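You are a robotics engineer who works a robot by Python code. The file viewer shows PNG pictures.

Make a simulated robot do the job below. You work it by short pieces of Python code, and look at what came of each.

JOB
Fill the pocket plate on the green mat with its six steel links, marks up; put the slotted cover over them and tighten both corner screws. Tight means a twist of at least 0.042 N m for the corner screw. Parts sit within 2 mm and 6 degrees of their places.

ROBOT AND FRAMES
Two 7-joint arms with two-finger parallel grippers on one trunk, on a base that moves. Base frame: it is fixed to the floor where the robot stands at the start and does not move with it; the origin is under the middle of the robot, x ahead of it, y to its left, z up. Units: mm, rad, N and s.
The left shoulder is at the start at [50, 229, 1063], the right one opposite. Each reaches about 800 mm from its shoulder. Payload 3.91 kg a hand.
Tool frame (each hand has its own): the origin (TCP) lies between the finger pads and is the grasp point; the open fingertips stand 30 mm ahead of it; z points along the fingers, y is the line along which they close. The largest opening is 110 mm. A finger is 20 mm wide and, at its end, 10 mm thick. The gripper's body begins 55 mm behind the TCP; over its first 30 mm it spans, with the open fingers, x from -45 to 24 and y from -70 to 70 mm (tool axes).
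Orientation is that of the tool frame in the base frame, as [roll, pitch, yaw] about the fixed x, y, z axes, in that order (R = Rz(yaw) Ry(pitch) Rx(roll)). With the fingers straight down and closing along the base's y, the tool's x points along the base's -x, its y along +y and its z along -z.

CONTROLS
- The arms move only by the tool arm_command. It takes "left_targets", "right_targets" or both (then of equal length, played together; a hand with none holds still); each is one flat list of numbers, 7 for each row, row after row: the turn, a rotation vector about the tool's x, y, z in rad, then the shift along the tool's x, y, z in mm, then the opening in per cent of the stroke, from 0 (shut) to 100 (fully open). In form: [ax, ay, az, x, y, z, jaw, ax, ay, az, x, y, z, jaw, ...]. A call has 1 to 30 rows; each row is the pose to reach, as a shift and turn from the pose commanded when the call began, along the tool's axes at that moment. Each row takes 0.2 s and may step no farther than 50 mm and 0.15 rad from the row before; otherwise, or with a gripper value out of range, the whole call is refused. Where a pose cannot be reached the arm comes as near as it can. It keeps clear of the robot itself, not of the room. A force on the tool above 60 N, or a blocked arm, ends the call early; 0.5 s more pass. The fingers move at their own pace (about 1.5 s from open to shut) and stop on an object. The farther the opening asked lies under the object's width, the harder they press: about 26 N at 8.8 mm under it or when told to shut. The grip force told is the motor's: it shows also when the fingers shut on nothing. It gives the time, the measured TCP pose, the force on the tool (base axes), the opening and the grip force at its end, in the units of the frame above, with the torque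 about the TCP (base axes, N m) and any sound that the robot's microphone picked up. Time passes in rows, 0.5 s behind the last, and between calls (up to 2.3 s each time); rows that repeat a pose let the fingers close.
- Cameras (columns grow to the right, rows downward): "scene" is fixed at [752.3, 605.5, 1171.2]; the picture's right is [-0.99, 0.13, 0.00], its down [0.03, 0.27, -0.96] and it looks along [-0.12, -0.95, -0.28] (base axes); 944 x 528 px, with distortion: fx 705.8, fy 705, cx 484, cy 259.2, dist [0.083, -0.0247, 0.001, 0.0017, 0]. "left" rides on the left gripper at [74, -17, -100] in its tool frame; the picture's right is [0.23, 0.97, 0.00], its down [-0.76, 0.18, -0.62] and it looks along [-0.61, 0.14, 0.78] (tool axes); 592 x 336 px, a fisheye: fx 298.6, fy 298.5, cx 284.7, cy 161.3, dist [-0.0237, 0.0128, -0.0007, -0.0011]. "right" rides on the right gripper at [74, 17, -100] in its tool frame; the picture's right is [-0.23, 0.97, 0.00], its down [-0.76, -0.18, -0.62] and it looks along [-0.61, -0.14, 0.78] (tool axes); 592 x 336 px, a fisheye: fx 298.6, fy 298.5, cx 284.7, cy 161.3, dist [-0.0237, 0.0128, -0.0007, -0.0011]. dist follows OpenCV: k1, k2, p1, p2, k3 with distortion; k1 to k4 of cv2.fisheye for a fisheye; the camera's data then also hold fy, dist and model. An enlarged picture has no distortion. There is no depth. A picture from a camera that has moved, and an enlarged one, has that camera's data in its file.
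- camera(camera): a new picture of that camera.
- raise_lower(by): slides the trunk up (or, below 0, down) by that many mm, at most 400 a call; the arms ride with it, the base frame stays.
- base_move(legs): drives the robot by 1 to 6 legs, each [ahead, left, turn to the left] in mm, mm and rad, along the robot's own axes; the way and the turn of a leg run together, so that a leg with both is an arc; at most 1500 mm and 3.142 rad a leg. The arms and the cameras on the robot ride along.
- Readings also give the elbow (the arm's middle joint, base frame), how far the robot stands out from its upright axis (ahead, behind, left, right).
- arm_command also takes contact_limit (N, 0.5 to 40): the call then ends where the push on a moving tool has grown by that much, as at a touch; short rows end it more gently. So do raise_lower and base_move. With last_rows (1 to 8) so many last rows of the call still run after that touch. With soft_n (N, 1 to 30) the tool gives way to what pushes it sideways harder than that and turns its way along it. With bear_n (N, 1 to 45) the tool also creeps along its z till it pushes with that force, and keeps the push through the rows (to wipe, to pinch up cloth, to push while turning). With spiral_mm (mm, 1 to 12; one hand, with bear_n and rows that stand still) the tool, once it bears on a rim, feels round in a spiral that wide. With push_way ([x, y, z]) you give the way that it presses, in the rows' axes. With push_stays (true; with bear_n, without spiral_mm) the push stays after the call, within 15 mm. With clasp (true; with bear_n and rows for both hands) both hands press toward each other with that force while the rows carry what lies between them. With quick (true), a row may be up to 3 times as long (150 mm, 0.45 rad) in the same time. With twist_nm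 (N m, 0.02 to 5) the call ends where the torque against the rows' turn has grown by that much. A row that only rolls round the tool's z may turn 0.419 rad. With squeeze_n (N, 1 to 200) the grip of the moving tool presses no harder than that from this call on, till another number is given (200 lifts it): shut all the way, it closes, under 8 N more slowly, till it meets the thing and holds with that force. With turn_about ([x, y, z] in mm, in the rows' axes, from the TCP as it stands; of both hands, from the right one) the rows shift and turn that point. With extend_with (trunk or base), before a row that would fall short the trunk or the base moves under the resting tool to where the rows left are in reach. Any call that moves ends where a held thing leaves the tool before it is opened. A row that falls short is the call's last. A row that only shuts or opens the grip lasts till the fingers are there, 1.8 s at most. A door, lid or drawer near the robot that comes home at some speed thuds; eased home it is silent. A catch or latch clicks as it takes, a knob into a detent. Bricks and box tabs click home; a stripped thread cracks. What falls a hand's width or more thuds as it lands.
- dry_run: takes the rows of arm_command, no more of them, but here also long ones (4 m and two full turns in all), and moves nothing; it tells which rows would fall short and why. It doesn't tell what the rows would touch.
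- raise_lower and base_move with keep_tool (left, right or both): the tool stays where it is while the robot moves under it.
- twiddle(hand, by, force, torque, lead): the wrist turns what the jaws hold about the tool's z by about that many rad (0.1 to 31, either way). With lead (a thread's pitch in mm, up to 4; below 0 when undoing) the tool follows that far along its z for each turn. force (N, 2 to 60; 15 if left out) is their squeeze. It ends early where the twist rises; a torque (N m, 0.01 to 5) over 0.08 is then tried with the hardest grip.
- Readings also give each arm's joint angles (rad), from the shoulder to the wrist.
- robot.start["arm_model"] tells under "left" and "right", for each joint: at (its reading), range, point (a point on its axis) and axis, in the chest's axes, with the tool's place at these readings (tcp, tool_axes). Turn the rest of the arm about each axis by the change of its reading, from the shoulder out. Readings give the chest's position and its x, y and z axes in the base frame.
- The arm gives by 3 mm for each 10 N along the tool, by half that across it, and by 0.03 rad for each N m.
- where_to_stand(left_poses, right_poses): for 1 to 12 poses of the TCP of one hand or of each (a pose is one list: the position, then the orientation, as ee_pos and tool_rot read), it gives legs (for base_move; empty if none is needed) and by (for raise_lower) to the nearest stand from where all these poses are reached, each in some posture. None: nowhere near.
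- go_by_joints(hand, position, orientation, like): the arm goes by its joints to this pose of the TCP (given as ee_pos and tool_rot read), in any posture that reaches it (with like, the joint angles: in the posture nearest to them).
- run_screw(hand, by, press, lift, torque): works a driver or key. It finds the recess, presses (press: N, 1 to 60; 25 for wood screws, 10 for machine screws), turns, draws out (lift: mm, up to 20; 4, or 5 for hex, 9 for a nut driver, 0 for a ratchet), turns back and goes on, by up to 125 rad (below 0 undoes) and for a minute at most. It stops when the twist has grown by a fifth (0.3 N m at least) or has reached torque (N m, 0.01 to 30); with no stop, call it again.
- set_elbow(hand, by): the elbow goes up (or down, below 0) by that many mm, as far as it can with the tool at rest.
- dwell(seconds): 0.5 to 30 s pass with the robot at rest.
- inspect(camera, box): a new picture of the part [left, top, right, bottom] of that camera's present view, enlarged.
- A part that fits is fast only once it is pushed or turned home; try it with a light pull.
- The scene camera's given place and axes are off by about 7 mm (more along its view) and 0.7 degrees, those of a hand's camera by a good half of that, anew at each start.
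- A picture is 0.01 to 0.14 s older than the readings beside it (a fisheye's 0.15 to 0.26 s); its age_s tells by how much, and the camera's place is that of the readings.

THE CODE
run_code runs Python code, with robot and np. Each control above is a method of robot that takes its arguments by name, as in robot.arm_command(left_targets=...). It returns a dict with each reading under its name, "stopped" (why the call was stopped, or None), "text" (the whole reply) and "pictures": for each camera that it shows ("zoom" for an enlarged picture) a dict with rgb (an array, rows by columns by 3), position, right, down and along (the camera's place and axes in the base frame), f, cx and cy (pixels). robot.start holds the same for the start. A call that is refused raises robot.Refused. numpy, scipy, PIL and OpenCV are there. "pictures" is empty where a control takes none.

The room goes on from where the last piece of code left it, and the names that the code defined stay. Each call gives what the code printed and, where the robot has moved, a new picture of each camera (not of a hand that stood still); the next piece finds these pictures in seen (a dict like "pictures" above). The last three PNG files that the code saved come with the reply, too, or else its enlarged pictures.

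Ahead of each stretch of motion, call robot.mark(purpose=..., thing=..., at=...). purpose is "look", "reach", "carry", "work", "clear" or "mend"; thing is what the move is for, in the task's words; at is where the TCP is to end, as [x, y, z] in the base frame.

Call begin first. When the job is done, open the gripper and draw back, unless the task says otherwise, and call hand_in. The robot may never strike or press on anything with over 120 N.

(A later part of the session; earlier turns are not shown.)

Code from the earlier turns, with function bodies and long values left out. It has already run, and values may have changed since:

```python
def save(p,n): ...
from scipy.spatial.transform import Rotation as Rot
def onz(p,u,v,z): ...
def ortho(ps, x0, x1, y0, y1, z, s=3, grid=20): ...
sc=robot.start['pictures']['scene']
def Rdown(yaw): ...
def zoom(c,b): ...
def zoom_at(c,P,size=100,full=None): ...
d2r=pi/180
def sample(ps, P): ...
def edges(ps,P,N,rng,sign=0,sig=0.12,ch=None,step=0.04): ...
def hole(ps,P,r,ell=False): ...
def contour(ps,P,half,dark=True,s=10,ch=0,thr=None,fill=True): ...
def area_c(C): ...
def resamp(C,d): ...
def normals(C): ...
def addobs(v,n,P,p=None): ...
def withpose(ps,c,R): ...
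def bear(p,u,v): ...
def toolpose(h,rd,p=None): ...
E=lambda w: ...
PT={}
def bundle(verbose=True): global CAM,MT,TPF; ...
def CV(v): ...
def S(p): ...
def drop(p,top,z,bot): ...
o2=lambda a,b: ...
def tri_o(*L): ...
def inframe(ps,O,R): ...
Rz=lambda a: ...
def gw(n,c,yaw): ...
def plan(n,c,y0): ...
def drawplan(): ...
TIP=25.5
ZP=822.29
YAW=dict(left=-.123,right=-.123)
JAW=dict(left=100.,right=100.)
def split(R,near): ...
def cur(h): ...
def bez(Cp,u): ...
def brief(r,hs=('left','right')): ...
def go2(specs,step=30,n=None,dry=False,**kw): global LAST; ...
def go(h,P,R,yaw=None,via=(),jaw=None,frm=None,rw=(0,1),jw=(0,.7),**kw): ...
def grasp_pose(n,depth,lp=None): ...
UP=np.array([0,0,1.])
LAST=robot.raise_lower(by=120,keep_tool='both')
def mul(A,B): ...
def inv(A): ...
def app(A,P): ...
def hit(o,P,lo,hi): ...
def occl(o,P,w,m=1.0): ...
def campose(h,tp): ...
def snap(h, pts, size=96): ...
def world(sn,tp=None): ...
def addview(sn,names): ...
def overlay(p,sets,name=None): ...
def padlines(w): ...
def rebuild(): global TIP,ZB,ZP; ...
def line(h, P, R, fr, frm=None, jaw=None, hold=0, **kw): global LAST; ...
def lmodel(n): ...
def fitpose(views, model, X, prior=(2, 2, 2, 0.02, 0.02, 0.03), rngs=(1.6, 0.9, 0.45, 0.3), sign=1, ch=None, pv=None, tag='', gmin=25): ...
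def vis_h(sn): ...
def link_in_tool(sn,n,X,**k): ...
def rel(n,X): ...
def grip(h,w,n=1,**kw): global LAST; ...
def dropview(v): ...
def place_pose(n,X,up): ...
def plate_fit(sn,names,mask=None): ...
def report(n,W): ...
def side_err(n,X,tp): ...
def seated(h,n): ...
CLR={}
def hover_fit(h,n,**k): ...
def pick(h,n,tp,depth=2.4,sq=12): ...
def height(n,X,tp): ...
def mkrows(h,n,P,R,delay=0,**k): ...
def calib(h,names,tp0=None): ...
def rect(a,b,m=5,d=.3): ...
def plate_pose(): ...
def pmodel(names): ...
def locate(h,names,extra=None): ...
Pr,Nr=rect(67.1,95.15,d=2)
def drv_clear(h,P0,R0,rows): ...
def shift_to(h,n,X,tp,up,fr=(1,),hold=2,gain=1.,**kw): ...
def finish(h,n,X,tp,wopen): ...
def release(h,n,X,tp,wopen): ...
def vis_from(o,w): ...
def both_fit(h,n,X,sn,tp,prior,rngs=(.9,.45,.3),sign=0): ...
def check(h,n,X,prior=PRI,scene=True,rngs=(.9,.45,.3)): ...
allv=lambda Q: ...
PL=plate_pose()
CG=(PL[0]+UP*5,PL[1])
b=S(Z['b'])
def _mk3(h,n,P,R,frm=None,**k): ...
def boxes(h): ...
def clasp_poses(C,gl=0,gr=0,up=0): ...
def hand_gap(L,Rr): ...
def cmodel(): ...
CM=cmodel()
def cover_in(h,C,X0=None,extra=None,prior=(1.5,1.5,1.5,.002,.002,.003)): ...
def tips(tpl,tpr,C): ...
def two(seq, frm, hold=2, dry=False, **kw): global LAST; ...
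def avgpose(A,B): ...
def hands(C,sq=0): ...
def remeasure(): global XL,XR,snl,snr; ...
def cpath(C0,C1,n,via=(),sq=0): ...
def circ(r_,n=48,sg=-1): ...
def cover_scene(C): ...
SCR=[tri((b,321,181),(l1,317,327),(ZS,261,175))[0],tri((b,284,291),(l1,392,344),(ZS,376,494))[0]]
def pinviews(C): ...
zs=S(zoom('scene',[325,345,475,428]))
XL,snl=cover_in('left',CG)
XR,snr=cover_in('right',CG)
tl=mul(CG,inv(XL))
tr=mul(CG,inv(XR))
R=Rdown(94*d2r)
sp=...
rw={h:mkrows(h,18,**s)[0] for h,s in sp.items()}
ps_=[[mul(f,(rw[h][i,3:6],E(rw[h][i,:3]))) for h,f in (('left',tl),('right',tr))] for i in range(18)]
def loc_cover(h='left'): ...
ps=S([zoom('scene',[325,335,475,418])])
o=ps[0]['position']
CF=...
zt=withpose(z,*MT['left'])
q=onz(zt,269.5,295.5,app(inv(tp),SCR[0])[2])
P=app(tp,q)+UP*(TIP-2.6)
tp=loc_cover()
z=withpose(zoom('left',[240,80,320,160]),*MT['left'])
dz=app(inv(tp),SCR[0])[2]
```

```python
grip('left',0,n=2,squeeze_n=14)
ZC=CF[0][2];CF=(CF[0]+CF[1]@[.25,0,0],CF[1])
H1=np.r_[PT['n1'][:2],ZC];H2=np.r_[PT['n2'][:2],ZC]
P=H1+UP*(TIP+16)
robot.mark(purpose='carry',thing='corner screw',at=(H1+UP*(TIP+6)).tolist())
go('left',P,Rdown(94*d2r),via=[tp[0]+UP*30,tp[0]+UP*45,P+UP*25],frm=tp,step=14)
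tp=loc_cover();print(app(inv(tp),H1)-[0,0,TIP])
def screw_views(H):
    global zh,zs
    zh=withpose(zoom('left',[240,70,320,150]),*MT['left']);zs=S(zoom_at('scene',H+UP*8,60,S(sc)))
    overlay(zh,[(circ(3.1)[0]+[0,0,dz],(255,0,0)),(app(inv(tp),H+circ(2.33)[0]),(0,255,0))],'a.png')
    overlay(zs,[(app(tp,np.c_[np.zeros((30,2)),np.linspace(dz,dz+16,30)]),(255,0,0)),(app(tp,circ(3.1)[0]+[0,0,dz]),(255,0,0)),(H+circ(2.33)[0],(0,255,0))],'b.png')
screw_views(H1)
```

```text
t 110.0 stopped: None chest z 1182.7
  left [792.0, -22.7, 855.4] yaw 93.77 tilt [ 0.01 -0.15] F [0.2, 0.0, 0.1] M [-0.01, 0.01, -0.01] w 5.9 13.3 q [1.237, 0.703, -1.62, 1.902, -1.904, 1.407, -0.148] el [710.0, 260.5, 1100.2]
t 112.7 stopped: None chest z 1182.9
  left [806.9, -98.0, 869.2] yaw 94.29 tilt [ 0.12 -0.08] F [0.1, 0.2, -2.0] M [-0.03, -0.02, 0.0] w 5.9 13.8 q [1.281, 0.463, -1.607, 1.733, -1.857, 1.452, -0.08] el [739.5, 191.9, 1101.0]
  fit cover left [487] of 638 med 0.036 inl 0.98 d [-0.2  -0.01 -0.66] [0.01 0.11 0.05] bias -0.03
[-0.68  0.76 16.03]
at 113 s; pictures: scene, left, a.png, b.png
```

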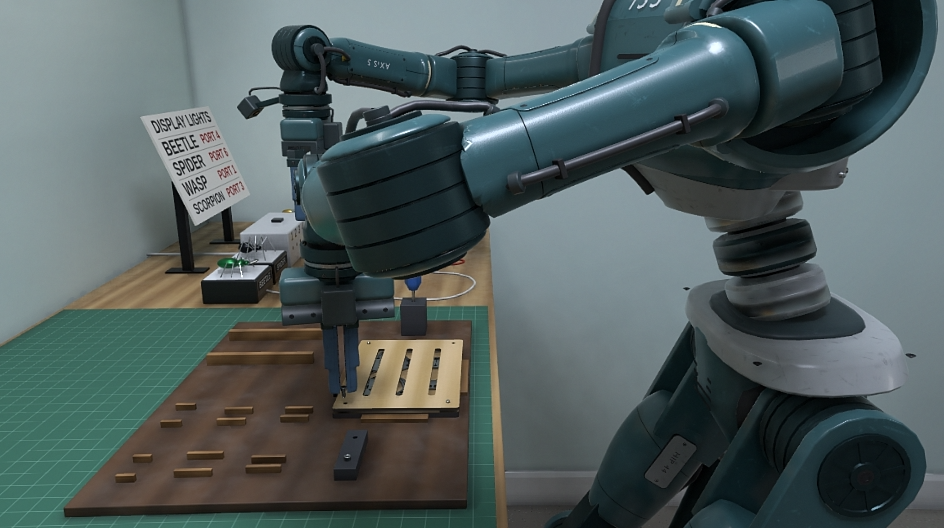

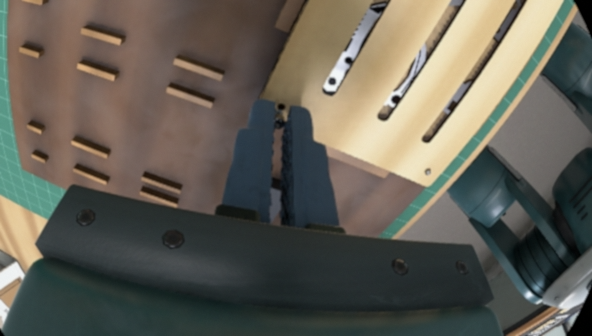

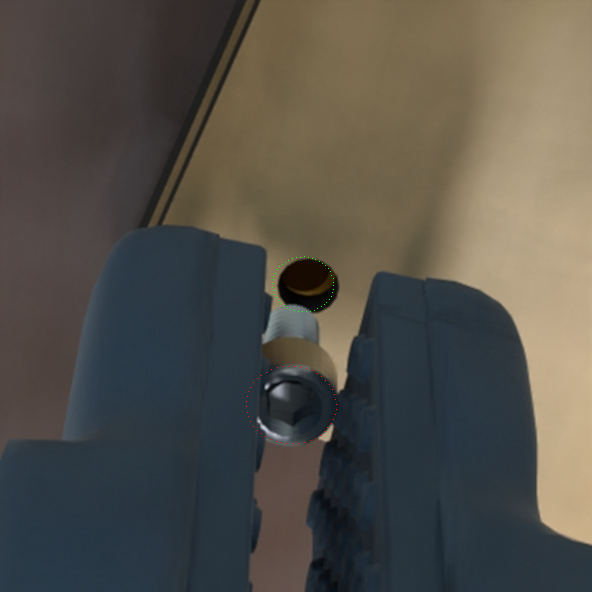

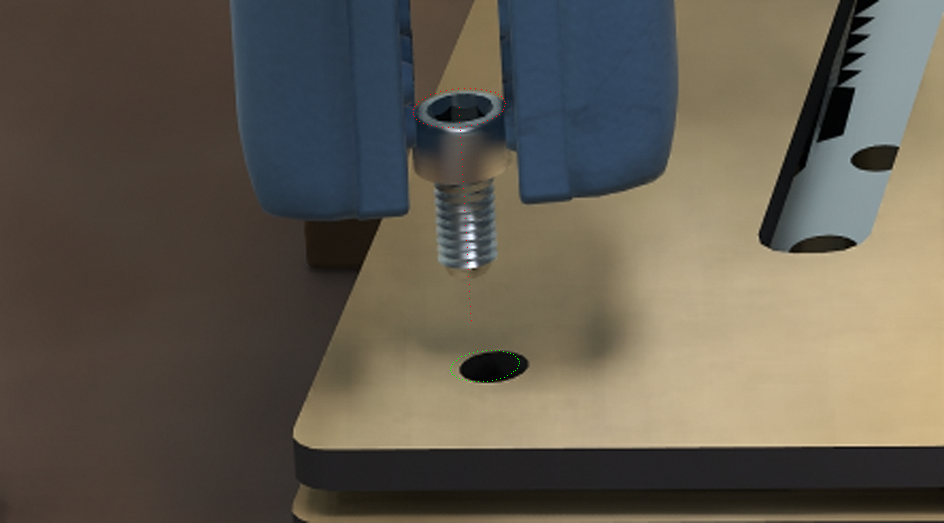

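```python
SL=12.3;stip=np.array([.2,0,dz+SL]);A1=H1+[-.25,0,0]
def tip_to(G,gain=.85,fr=(.35,.7,1),**kw):
    d=G-app(tp,stip);d[:2]*=gain;print('  asked',d);return line('left',tp[0]+d,tp[1],fr,frm=tp,hold=2,**kw)
tip_to(A1+UP*.3)
tp=loc_cover();print(app(tp,stip)-A1);screw_views(H1)
```

```text
asked [-0.88  0.71 -6.58]
t 113.8 stopped: None chest z 1182.9
  left [805.6, -96.1, 862.3] yaw 94.29 tilt [ 0.12 -0.08] F [0.7, 0.3, -0.1] M [0.0, 0.02, 0.01] w 5.9 13.7 q [1.272, 0.466, -1.613, 1.73, -1.868, 1.442, -0.082] el [739.5, 191.8, 1098.0]
  fit cover left [477] of 638 med 0.035 inl 0.99 d [-0.76 -0.05 -0.38] [ 0.01  0.1  -0.01] bias -0.03
[0.45 0.62 0.77]
at 114 s; pictures: scene, left, a.png, b.png
```

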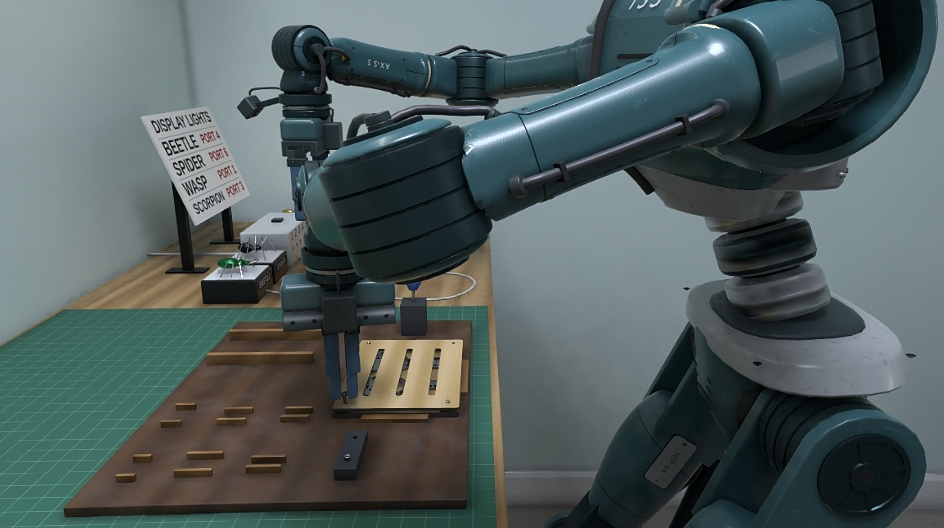

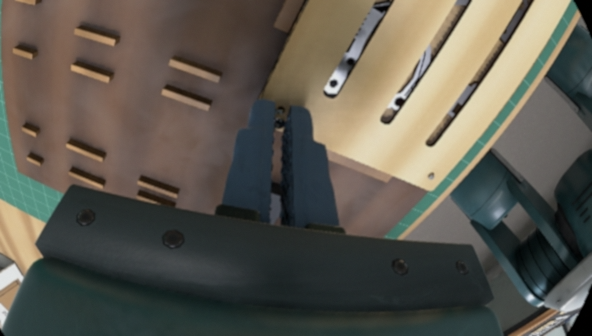

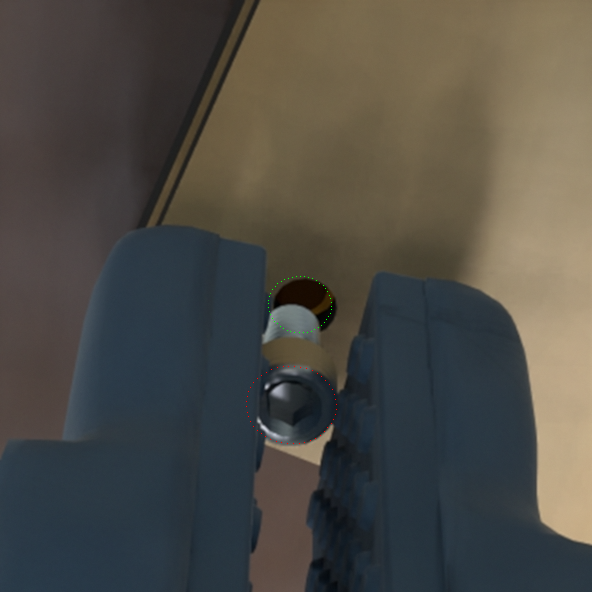

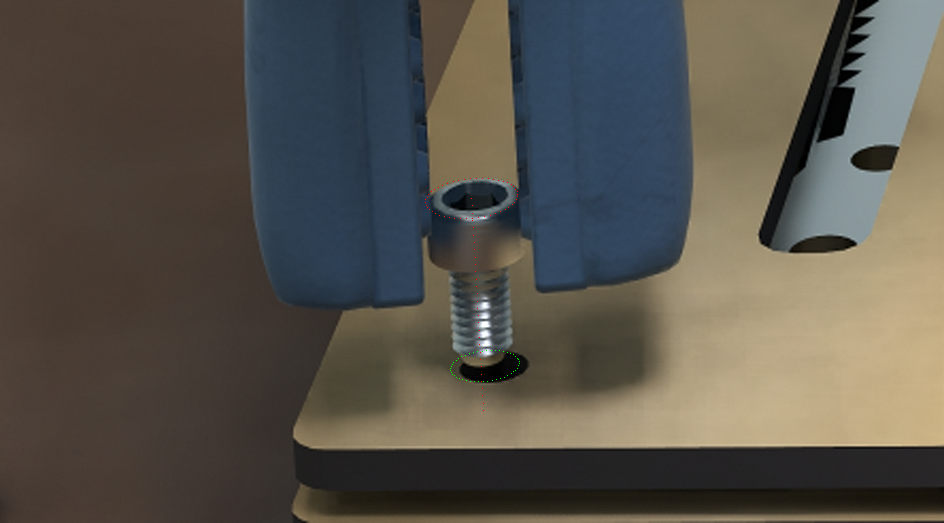

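```python
def rows1(h,rows,**kw):
    global LAST
    LAST=robot.arm_command(**{h+'_targets':[float(x) for x in np.ravel(rows)]},**kw);JAW[h]=float(rows[-1][6]);YAW[h]-=rows[-1][2];brief(LAST,[h]);extra();return LAST
def extra():
    print([l for l in LAST['text'].split('\n') if not any(l.startswith(k) for k in list(robot.start.keys())+['right_'])])
def feed(A,zs_,gain=.8):
    d=A-app(tp,stip);rows=[]
    for i,z_ in enumerate(zs_):rows.append(np.r_[0,0,0,tp[1].T@np.r_[d[:2]*gain,d[2]+z_],0])
    return rows1('left',rows+rows[-1:]*2,contact_limit=3)
feed(A1,[.1,-.8,-1.8,-2.8,-3.6,-4.3])
tp=loc_cover();print(app(tp,stip)-H1);screw_views(H1)
```

```text
t 115.6 stopped: None chest z 1182.9
  left [806.2, -97.5, 858.3] yaw 94.29 tilt [ 0.12 -0.08] F [0.0, -0.6, 0.2] M [-0.01, 0.02, 0.0] w 5.9 13.1 q [1.264, 0.463, -1.618, 1.724, -1.876, 1.435, -0.082] el [739.3, 192.2, 1094.4]
['left_mean force: [0.04, 0.1, -0.39]', "left joints allow a turn about the tool's z of: [2.967, -3.491]"]
  fit cover left [477] of 638 med 0.036 inl 0.99 d [-0.31 -0.53  0.51] [-0.02  0.19  0.17] bias -0.04
[-0.05  0.07 -4.12]
at 116 s; pictures: scene, left, a.png, b.png
```

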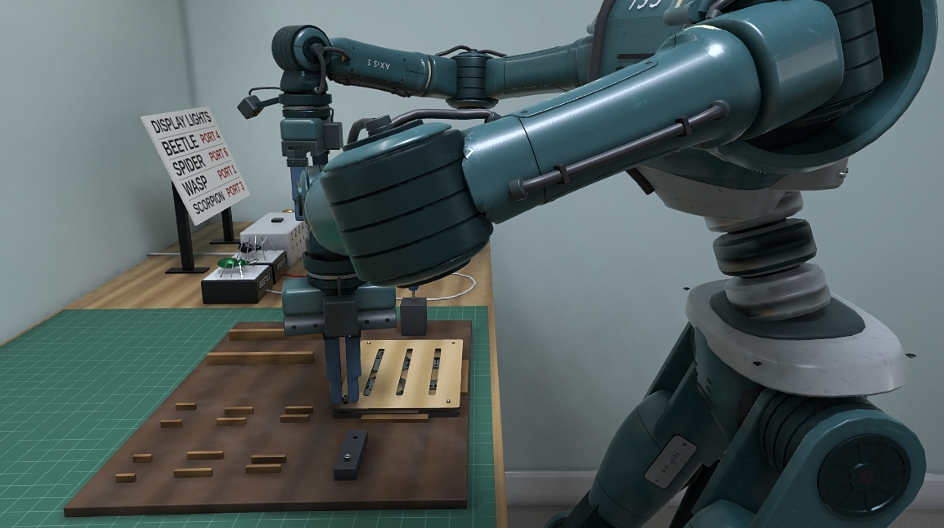

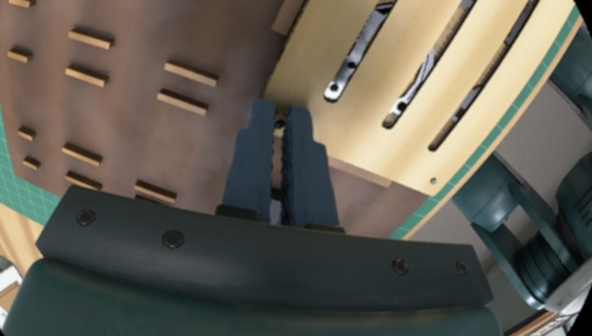

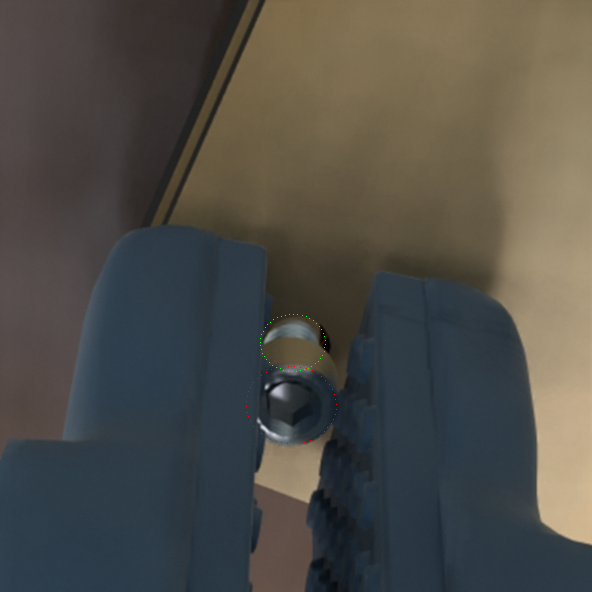

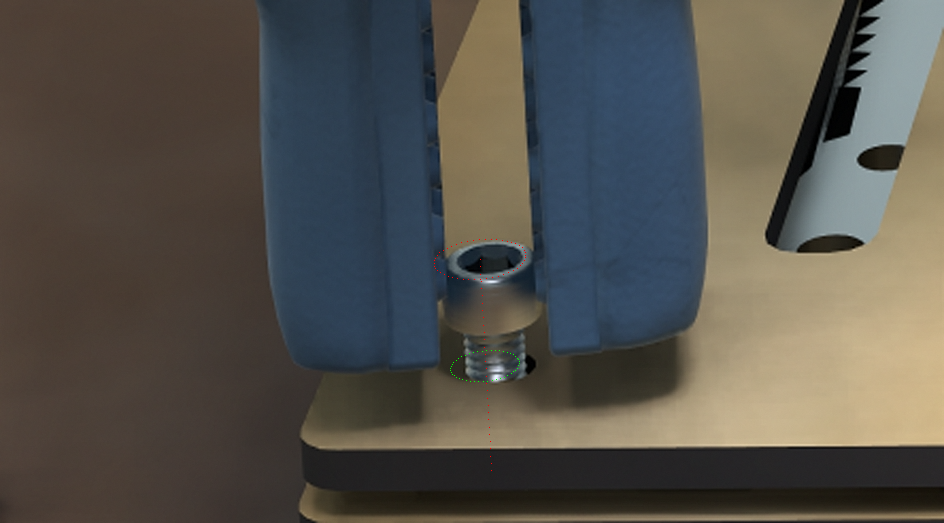

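```python
def recover_fit():
    global CF,tp
    ps=S([zoom('scene',[325,335,475,418])]);o=ps[0]['position'];t=cur('left');w=LAST['left_grip_width']
    CF=fitpose([(ps,lambda Q:~occl(app(inv(t),o),app(inv(t),Q),w,2))],CM,(np.r_[CF[0][:2],ZC],Rz(Rot.from_matrix(CF[1]).as_rotvec()[2])),prior=(.5,.5,.03,.0003,.0003,.006),rngs=(1,.6,.4),tag='cover',gmin=60,pv=np.zeros(3))
    d=mul(inv(CG),CF);print('cover vs plate',d[0],Rot.from_matrix(d[1]).as_rotvec()/d2r,'at pins',(app(d,[[-55,83,0],[55,-83,0]])-[[-55,83,0],[55,-83,0]])[:,:2].ravel())
    tp=loc_cover()
recover_fit();print(app(tp,stip)-H1);screw_views(H1)
z=S(zoom('scene',[420,385,480,418]));overlay(z,[(app(PL,circ(2)[0]+[-55,83,7]),(255,0,0)),(app(PL,Pr),(0,255,0))],'c.png')
```

```text
fit cover [468] of 638 med 0.011 inl 0.97 d [-0.53 -0.12  0.01] [ 0.02 -0.01  0.14] bias 0.03
cover vs plate [-0.9  -0.15  0.54] [ 0.02 -0.01  0.13] at pins [-1.09 -0.27 -0.71 -0.02]
  fit cover left [465] of 638 med 0.031 inl 0.99 d [ 0.22 -0.4   0.49] [-0.03  0.19  0.03] bias -0.04
[-0.78  0.16 -4.08]
at 116 s; pictures: a.png, b.png, c.png
```

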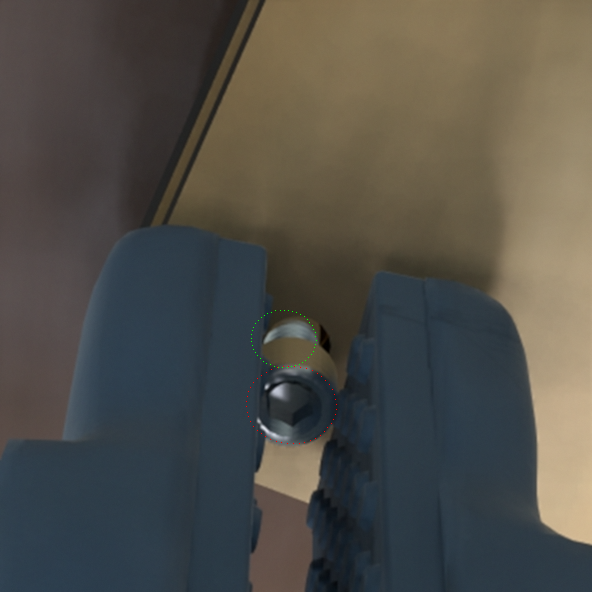

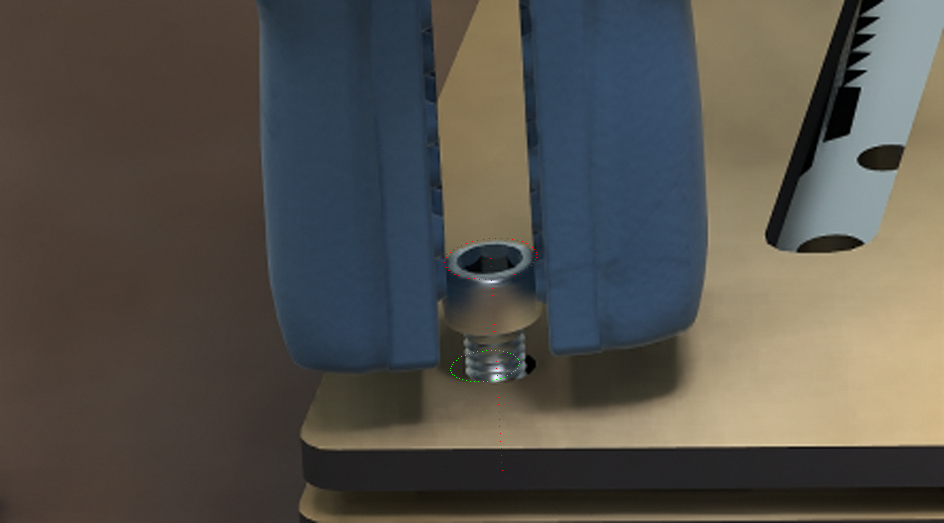

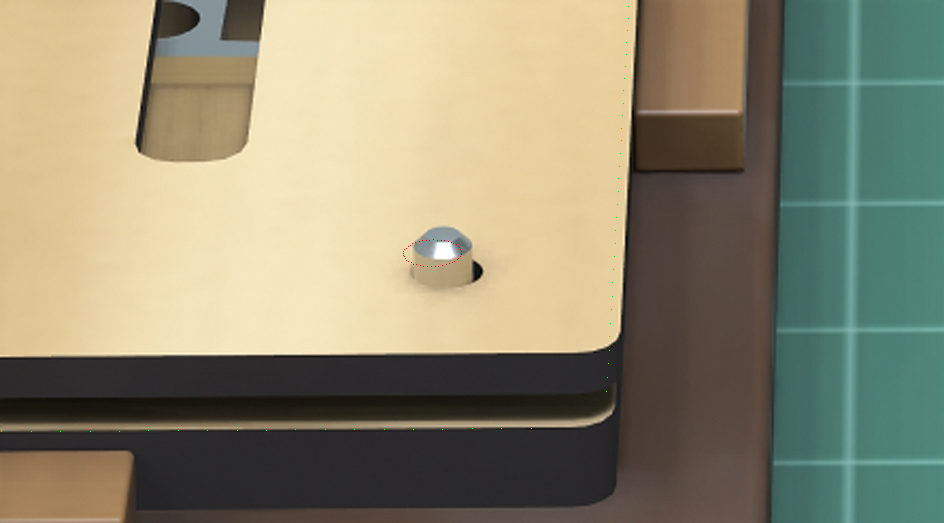

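```python
robot.mark(purpose='work',thing='corner screw',at=(H1+UP*(TIP+1)).tolist())
rows1('left',[[0,0,0,0,0,z_,0] for z_ in (.5,1,1.4,1.4,1.4)],contact_limit=2.5)
recover_fit();print(app(tp,stip)-H1);screw_views(H1)
```

```text
t 116.7 stopped: stopped in row 3 (left hand): the force on the tool changed by as much as was asked; the commanded pose now lies on the row's line, as far along as the tool got chest z 1182.9
  left [804.2, -95.5, 857.6] yaw 94.29 tilt [ 0.12 -0.08] F [0.4, 0.2, 0.2] M [0.0, -0.03, 0.0] w 5.9 13.6 q [1.262, 0.463, -1.62, 1.724, -1.878, 1.433, -0.082] el [739.3, 192.2, 1094.4]
["left joints allow a turn about the tool's z of: [2.967, -3.491]"]
  fit cover [454] of 638 med 0.008 inl 0.98 d [-0.04  0.02  0.  ] [ 0.01 -0.01  0.03] bias 0.03
cover vs plate [-0.94 -0.13  0.54] [ 0.01 -0.01  0.16] at pins [-1.17 -0.28 -0.71  0.03]
  fit cover left [464] of 638 med 0.036 inl 0.98 d [-0.7   0.85 -0.46] [-0.03  0.17  0.04] bias -0.03
[-0.82  0.04 -4.98]
at 117 s; pictures: scene, a.png, b.png
```

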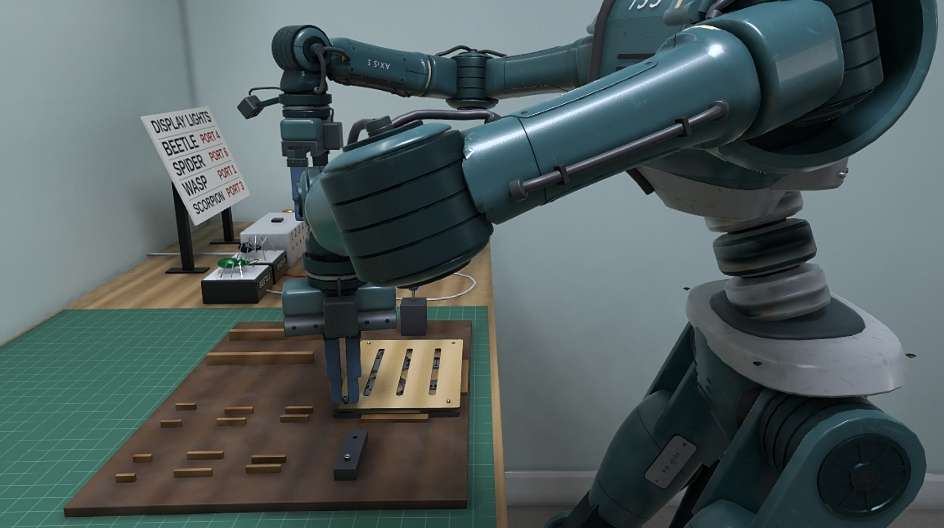

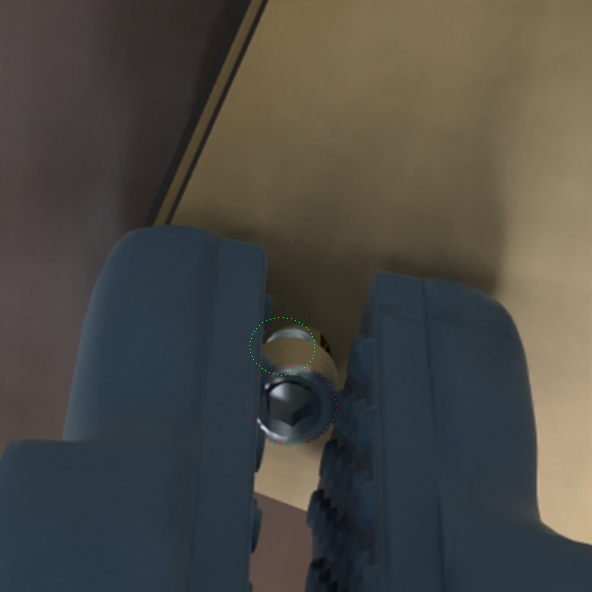

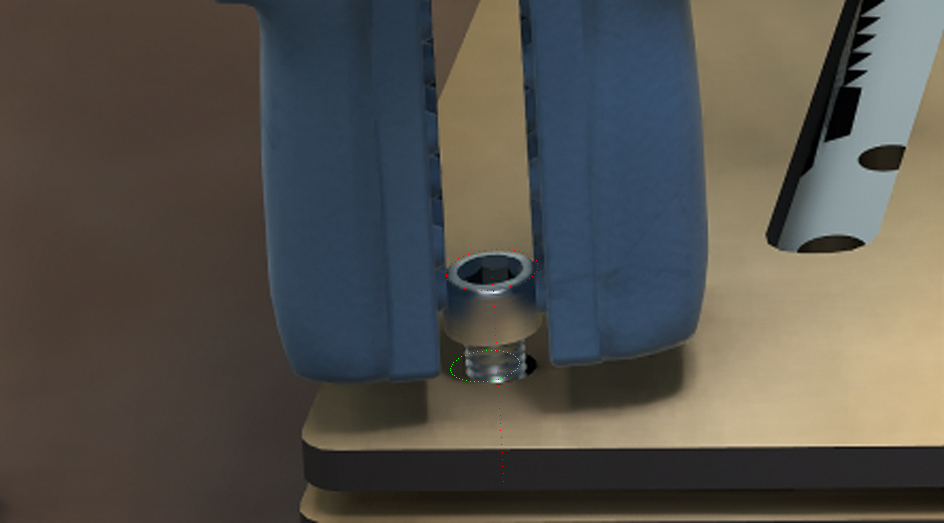

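```python
def tw(**k):
    global LAST
    LAST=robot.twiddle(hand='left',**k);JAW['left']=LAST['left_grip_width']/1.1
    YAW['left']=YAW['left']+LAST['left_joint angles'][6]-tw.j7;brief(LAST,['left']);extra();tw.j7=LAST['left_joint angles'][6]
tw.j7=LAST['left_joint angles'][6]
tw(by=6.3,force=15,torque=.07,lead=.7)
zs=S(zoom_at('scene',H1+UP*8,60,S(sc)));save(zs,'b.png');save(zoom('left',[240,70,320,150]),'a.png')
```

```text
t 132.7 stopped: None chest z 1182.9
  left [806.2, -95.3, 857.2] yaw 92.45 tilt [0.05 0.15] F [0.2, 0.3, 0.0] M [0.01, -0.02, 0.01] w 12.7 0.1 q [1.213, 0.463, -1.56, 1.717, -1.908, 1.475, -0.136] el [734.7, 195.1, 1082.9]
['left_mean force: [0.0, -0.16, -0.1]', 'fingers rolled: 6.301', 'strokes: 4']
at 133 s; pictures: scene, left, b.png, a.png
```

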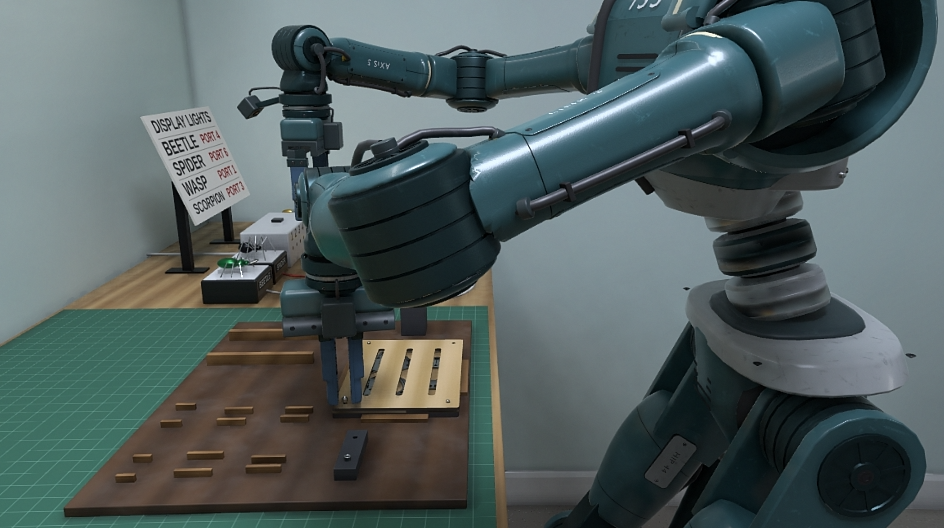

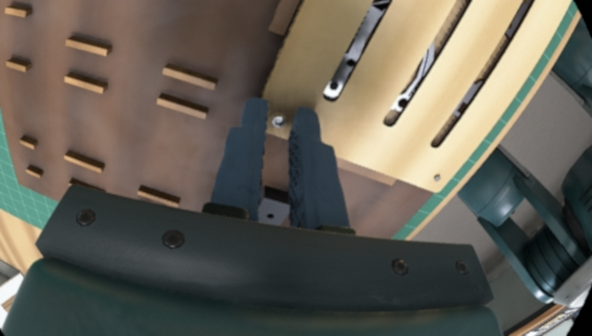

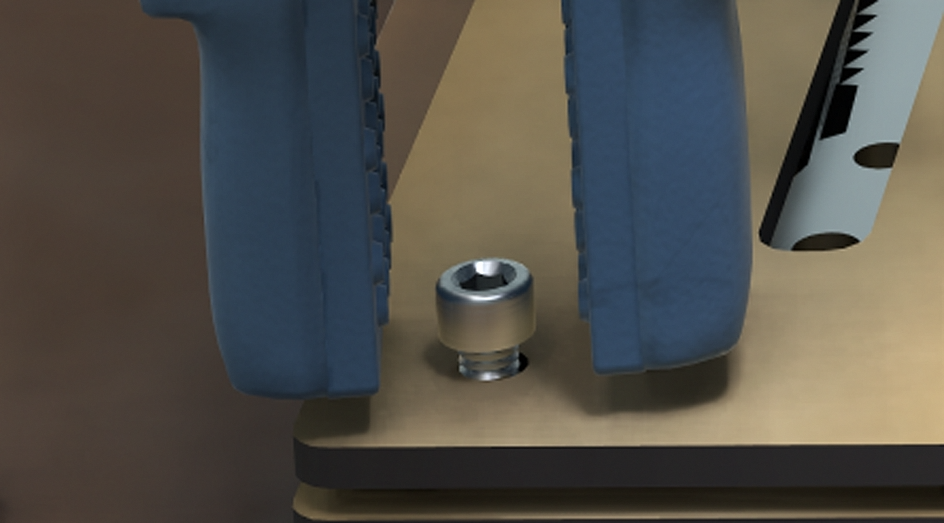

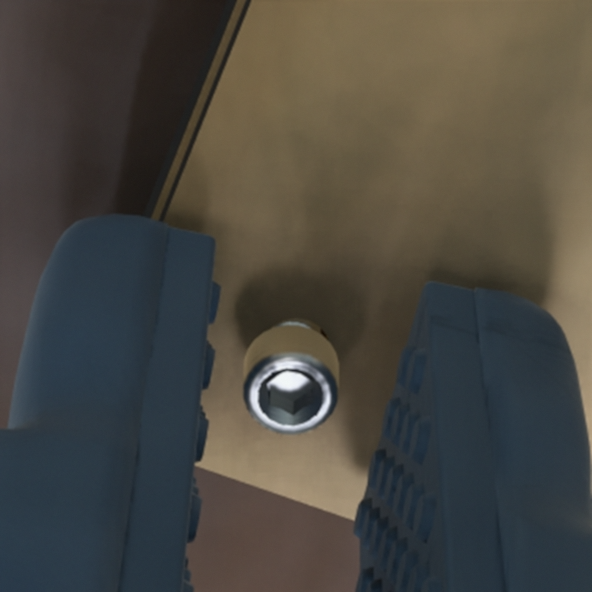

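```python
tw(by=31,force=15,torque=.07,lead=.7)
zs=S(zoom_at('scene',H1+UP*8,60,S(sc)));save(zs,'b.png');save(zoom('left',[240,70,320,150]),'a.png')
```

```text
t 189.9 stopped: None chest z 1182.9
  left [805.1, -98.1, 852.7] yaw -48.96 tilt [ 0.62 -0.72] F [0.8, 0.0, 0.3] M [-0.01, -0.02, -0.03] w 12.8 0.0 q [1.349, 0.445, -1.74, 1.723, -1.829, 1.354, -2.546] el [749.3, 188.4, 1114.5]
['left_mean force: [0.28, 0.46, 0.05]', 'fingers rolled: 27.576', 'strokes: 10']
at 190 s; pictures: scene, left, b.png, a.png
```

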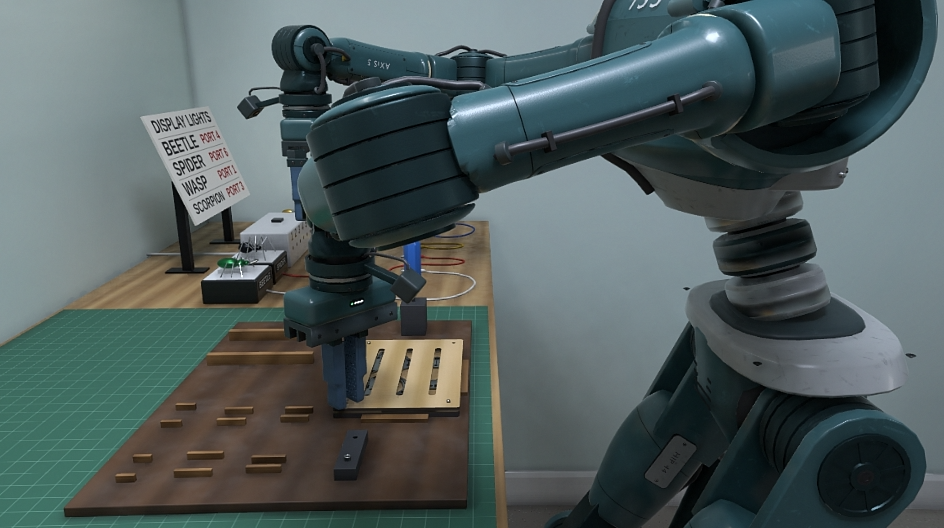

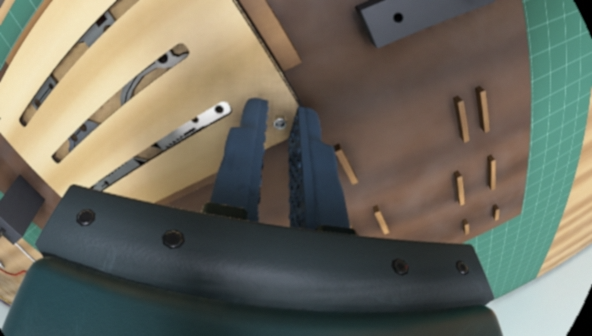

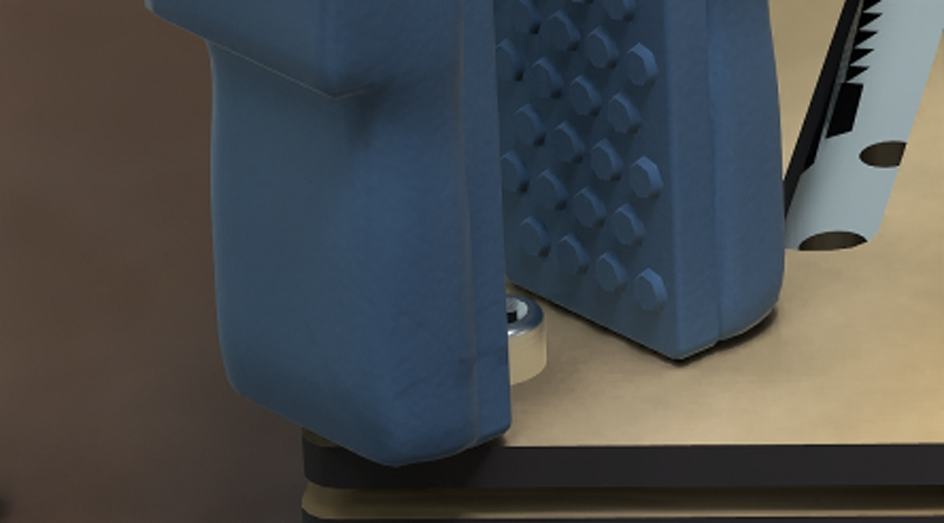

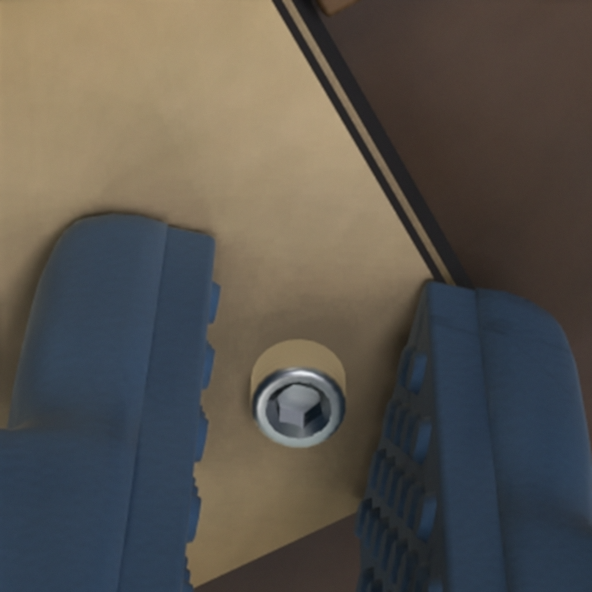

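```python
print(LAST['text']);print([k for k in LAST if k not in robot.start])
recover_fit();print(app(inv(CF),app(tp,[[x,y,TIP] for x in (-10,10) for y in (-17,17)])))
```

```text
time_s: 189.9
left_ee_pos: [805.1, -98.1, 852.7]
left_tool_rot: [3.125, 0.0, 2.287]
left_contact_force: [0.8, 0.0, 0.3]
left_mean force: [0.28, 0.46, 0.05]
left_ft_torque: [-0.01, -0.02, -0.03]
left_grip_width: 12.8
left_gripper_force: 0.0
left_joint angles: [1.349, 0.445, -1.74, 1.723, -1.829, 1.354, -2.546]
left_elbow: [749.3, 188.4, 1114.5]
right_ee_pos: [856.7, -409.9, 1000.7]
right_tool_rot: [3.141, -0.001, -0.128]
right_contact_force: [0.2, -0.6, 0.3]
right_mean force: [0.02, 0.21, -0.21]
right_ft_torque: [0.0, 0.0, -0.02]
right_grip_width: 110.1
right_gripper_force: 0.1
right_joint angles: [1.382, 0.744, -1.269, 1.545, -1.717, 1.74, 0.77]
right_elbow: [609.5, -568.5, 1143.6]
trunk travel left (down, up): [-403.0, 100.0]
robot x, y, heading: [378.9, -114.3, -0.125]
stands out: [616.0, 295.0, 405.0, 495.0]
chest position: [376.1, -113.9, 1182.9]
chest axes: [[0.9924, -0.1232, 0.0], [0.1232, 0.9924, 0.0], [0.0, 0.0, 1.0]]
fingers rolled: 27.576
strokes: 10
['left_mean force', 'right_mean force', 'fingers rolled', 'strokes']
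  fit cover [460] of 638 med 0.009 inl 0.99 d [-0.03 -0.36  0.  ] [ 0.01 -0.   -0.06] bias 0.03
cover vs plate [-0.97 -0.49  0.54] [ 0.01 -0.    0.09] at pins [-1.1  -0.58 -0.83 -0.4 ]
  fit cover left [380] of 638 med 0.020 inl 0.99 d [ 0.24 -0.43 -0.45] [-0.07  0.03  0.03] bias -0.01
[[ 51.22  63.48   0.05]
 [ 73.87  88.82   0.66]
 [ 36.31  76.8    0.05]
 [ 58.96 102.15   0.67]]
at 190 s; pictures: 827_zoom.png, 828_zoom.png, 829_zoom.png
```

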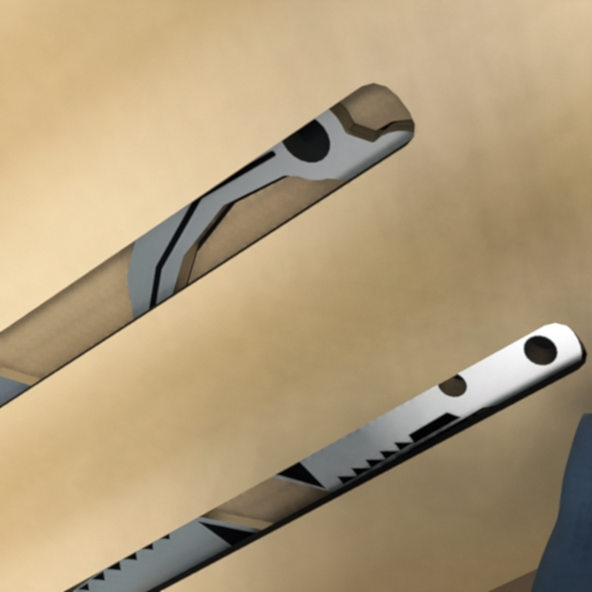

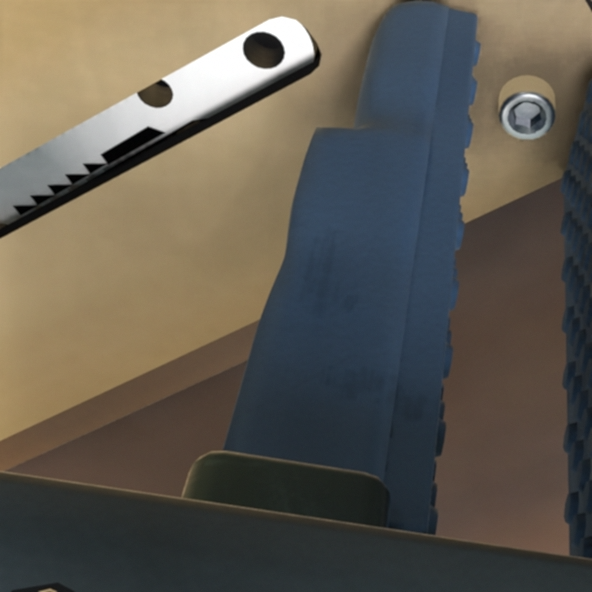

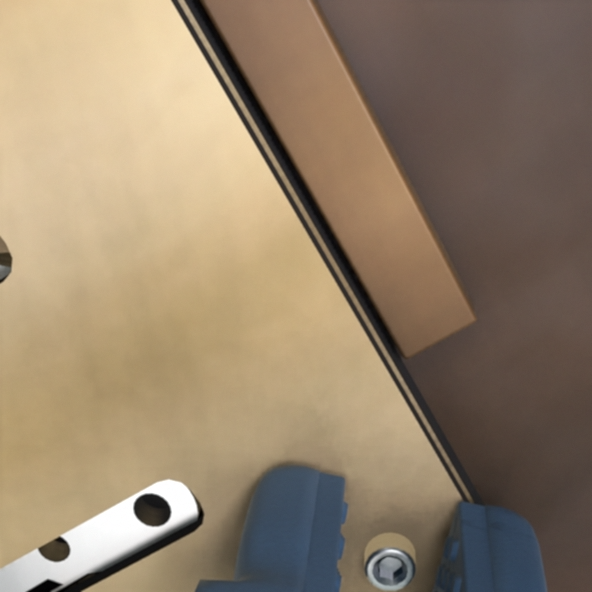

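```python
def head_in_tool(Hh=4.15):
    z=withpose(zoom('left',[245,88,315,158]),*campose('left',tp));c=app(tp,[0,0,TIP]);P=np.r_[c[:2],ZC+Hh]
    im=ortho([z],P[0]-6,P[0]+6.001,P[1]-6,P[1]+6.001,P[2],40,0);return im,P
def hexpic(n):
    # plan view of the head in the cover's frame
    q=np.array([55,83.08,4.15])*[n,n,1];z=withpose(zoom('left',[245,88,315,158]),*campose('left',mul(inv(CF),tp)))
    return ortho([z],q[0]-5,q[0]+5.001,q[1]-5,q[1]+5.001,q[2],44,0)
im0=hexpic(1)
zh=withpose(zoom('left',[240,70,320,150]),*campose('left',tp));hc=onz(zh,299,407,ZC+4.15);print(hc,app(inv(CF),hc),app(inv(tp),hc))
line('left',hc+UP*(TIP-3.0),Rdown(YAW['left']+.28),[.28,.56,1],frm=tp);YAW['left']+=.28
grip('left',0,n=2,squeeze_n=18)
def torque_up(lim=.075,step=.03,nmax=14):
    global LAST
    Ms=[]
    for i in range(nmax):
        LAST=robot.arm_command(left_targets=[0,0,step,0,0,0,0]);YAW['left']-=step
        Ms.append(LAST['left_ft_torque'][2]);print(LAST['time_s'],LAST['left_ft_torque'],LAST['left_contact_force'],LAST['left_joint angles'][6],LAST['left_gripper_force'],[l for l in LAST['text'].split('\n') if 'sound' in l or 'hear' in l])
        if len(Ms)>=3 and np.mean(Ms[-3:])>=lim or Ms[-1]>.13:break
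    return Ms
Ms=torque_up();tp=loc_cover();im1=hexpic(1);save(np.hstack([im0,im1]),'a.png')
```

```text
[805.26 -97.07 830.5 ] [55.14 83.37  4.13] [ 0.34  0.52 23.5 ]
t 190.7 stopped: None chest z 1182.9
  left [804.8, -95.9, 854.0] yaw -31.03 tilt [-0.28  0.04] F [0.3, -0.3, -0.4] M [0.0, -0.01, 0.01] w 12.8 0.1 q [1.325, 0.459, -1.707, 1.717, -1.827, 1.361, -2.258] el [743.8, 191.3, 1111.9]
t 191.9 stopped: None chest z 1182.9
  left [804.7, -96.0, 854.0] yaw -30.92 tilt [-0.38  0.1 ] F [-0.4, -0.4, 0.0] M [0.0, 0.01, 0.04] w 5.5 15.8 q [1.325, 0.459, -1.705, 1.717, -1.827, 1.36, -2.258] el [743.8, 191.3, 1111.9]
192.4 [-0.02, -0.01, 0.03] [-0.1, -0.1, 0.7] -2.283 16.0 []
192.8 [0.03, -0.03, 0.0] [0.3, -0.1, 0.5] -2.316 16.3 []
193.3 [0.04, 0.01, 0.06] [0.3, -0.7, 0.7] -2.346 16.2 []
193.9 [0.0, -0.03, 0.03] [-0.6, -0.4, 0.0] -2.377 16.0 []
194.4 [0.01, 0.01, 0.06] [0.4, 0.0, 0.5] -2.403 16.2 []
194.8 [-0.01, -0.01, 0.02] [-0.2, -0.1, -0.2] -2.438 16.5 []
195.2 [0.0, 0.01, 0.0] [0.7, 0.5, -0.1] -2.463 16.5 []
195.8 [-0.01, -0.03, 0.06] [-0.4, 0.1, 0.7] -2.496 16.7 []
196.2 [0.02, 0.01, 0.04] [0.6, -1.3, -0.3] -2.524 17.1 []
196.8 [0.01, -0.01, 0.06] [-0.1, -0.8, 0.6] -2.552 16.5 []
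197.4 [0.01, 0.0, 0.04] [-0.5, 0.2, -0.4] -2.588 16.6 []
197.8 [-0.02, 0.01, 0.0] [-0.2, -0.7, 0.4] -2.613 16.8 []
198.3 [-0.01, -0.01, 0.06] [0.7, -0.3, 0.2] -2.642 16.4 []
198.9 [0.01, 0.01, 0.04] [0.3, 0.8, 0.2] -2.672 16.7 []
  fit cover left [326] of 638 med 0.021 inl 1.00 d [-1.27  0.77  0.13] [-0.02  0.07 -0.21] bias -0.01
at 199 s; pictures: scene, left, a.png
```

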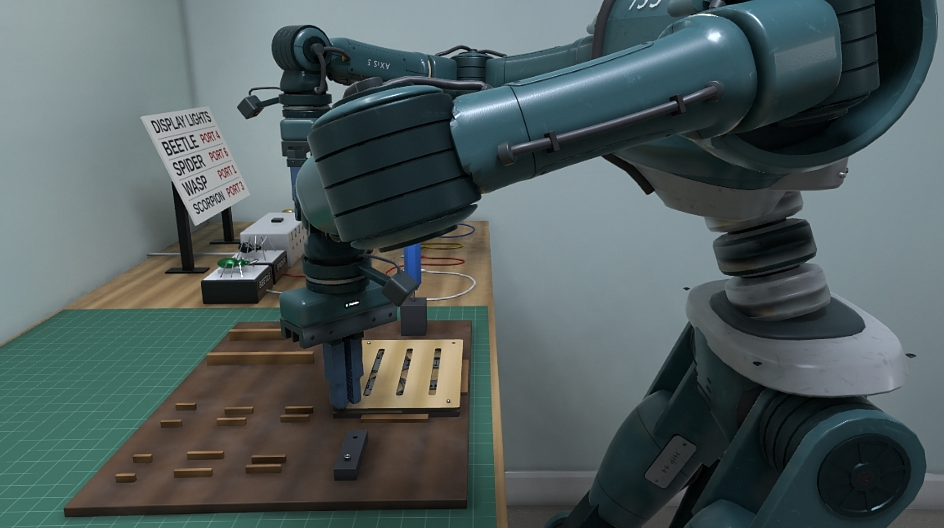

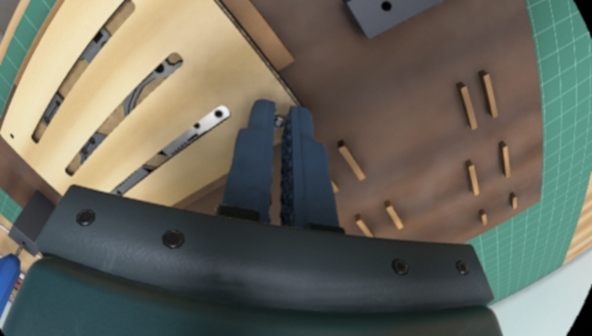

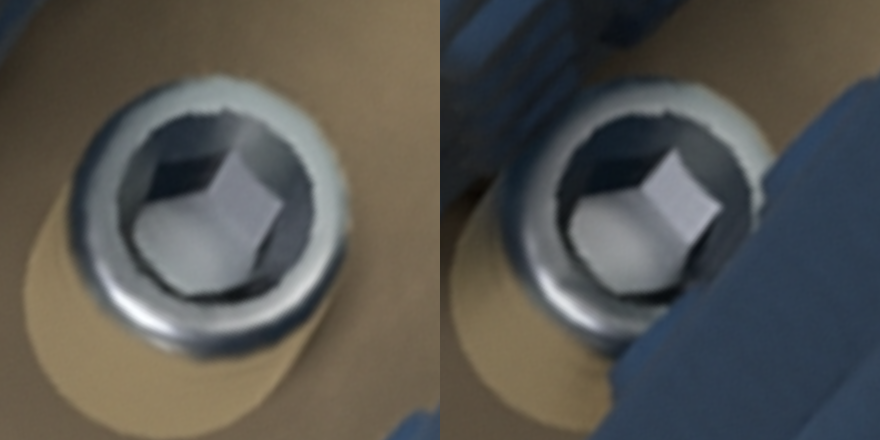

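```python
grip('left',0,n=1,squeeze_n=200)
Ms=torque_up(lim=.09,step=.035,nmax=7);print(np.mean(Ms));tp=loc_cover();im2=hexpic(1);save(np.hstack([im0,im1,im2]),'a.png')
print(app(inv(CF),app(tp,[[x,y,TIP] for x in (-10,10) for y in (-13,13)])))
```

```text
t 199.4 stopped: None chest z 1182.9
  left [804.6, -95.5, 854.0] yaw -54.98 tilt [-0.22  0.31] F [-0.4, -0.3, 0.3] M [0.0, 0.02, 0.01] w 5.9 26.1 q [1.347, 0.456, -1.735, 1.717, -1.806, 1.34, -2.674] el [746.9, 189.6, 1117.4]
199.9 [0.02, 0.0, 0.06] [-0.5, -0.8, 1.1] -2.707 25.7 []
200.3 [-0.04, 0.0, 0.03] [-0.1, -0.3, 0.7] -2.742 25.8 []
200.7 [-0.03, -0.02, 0.02] [0.4, -0.4, 0.6] -2.777 25.9 []
201.1 [-0.01, 0.0, 0.02] [-0.4, -0.3, 0.1] -2.81 25.8 []
201.5 [0.04, 0.02, 0.01] [0.3, -0.2, -0.7] -2.845 26.1 []
202.1 [0.02, -0.05, 0.04] [0.1, 0.3, 0.3] -2.885 26.0 []
202.5 [0.01, 0.01, 0.0] [0.8, 0.2, -0.5] -2.92 26.2 []
0.025714285714285717
  fit cover left [277] of 638 med 0.028 inl 0.99 d [-2.16  1.22  0.54] [-0.11 -0.04 -1.42] bias 0.00
[[48.95 68.3   0.62]
 [71.58 81.1   0.4 ]
 [39.1  85.7   0.63]
 [61.73 98.51  0.41]]
at 202 s; pictures: scene, left, a.png
```

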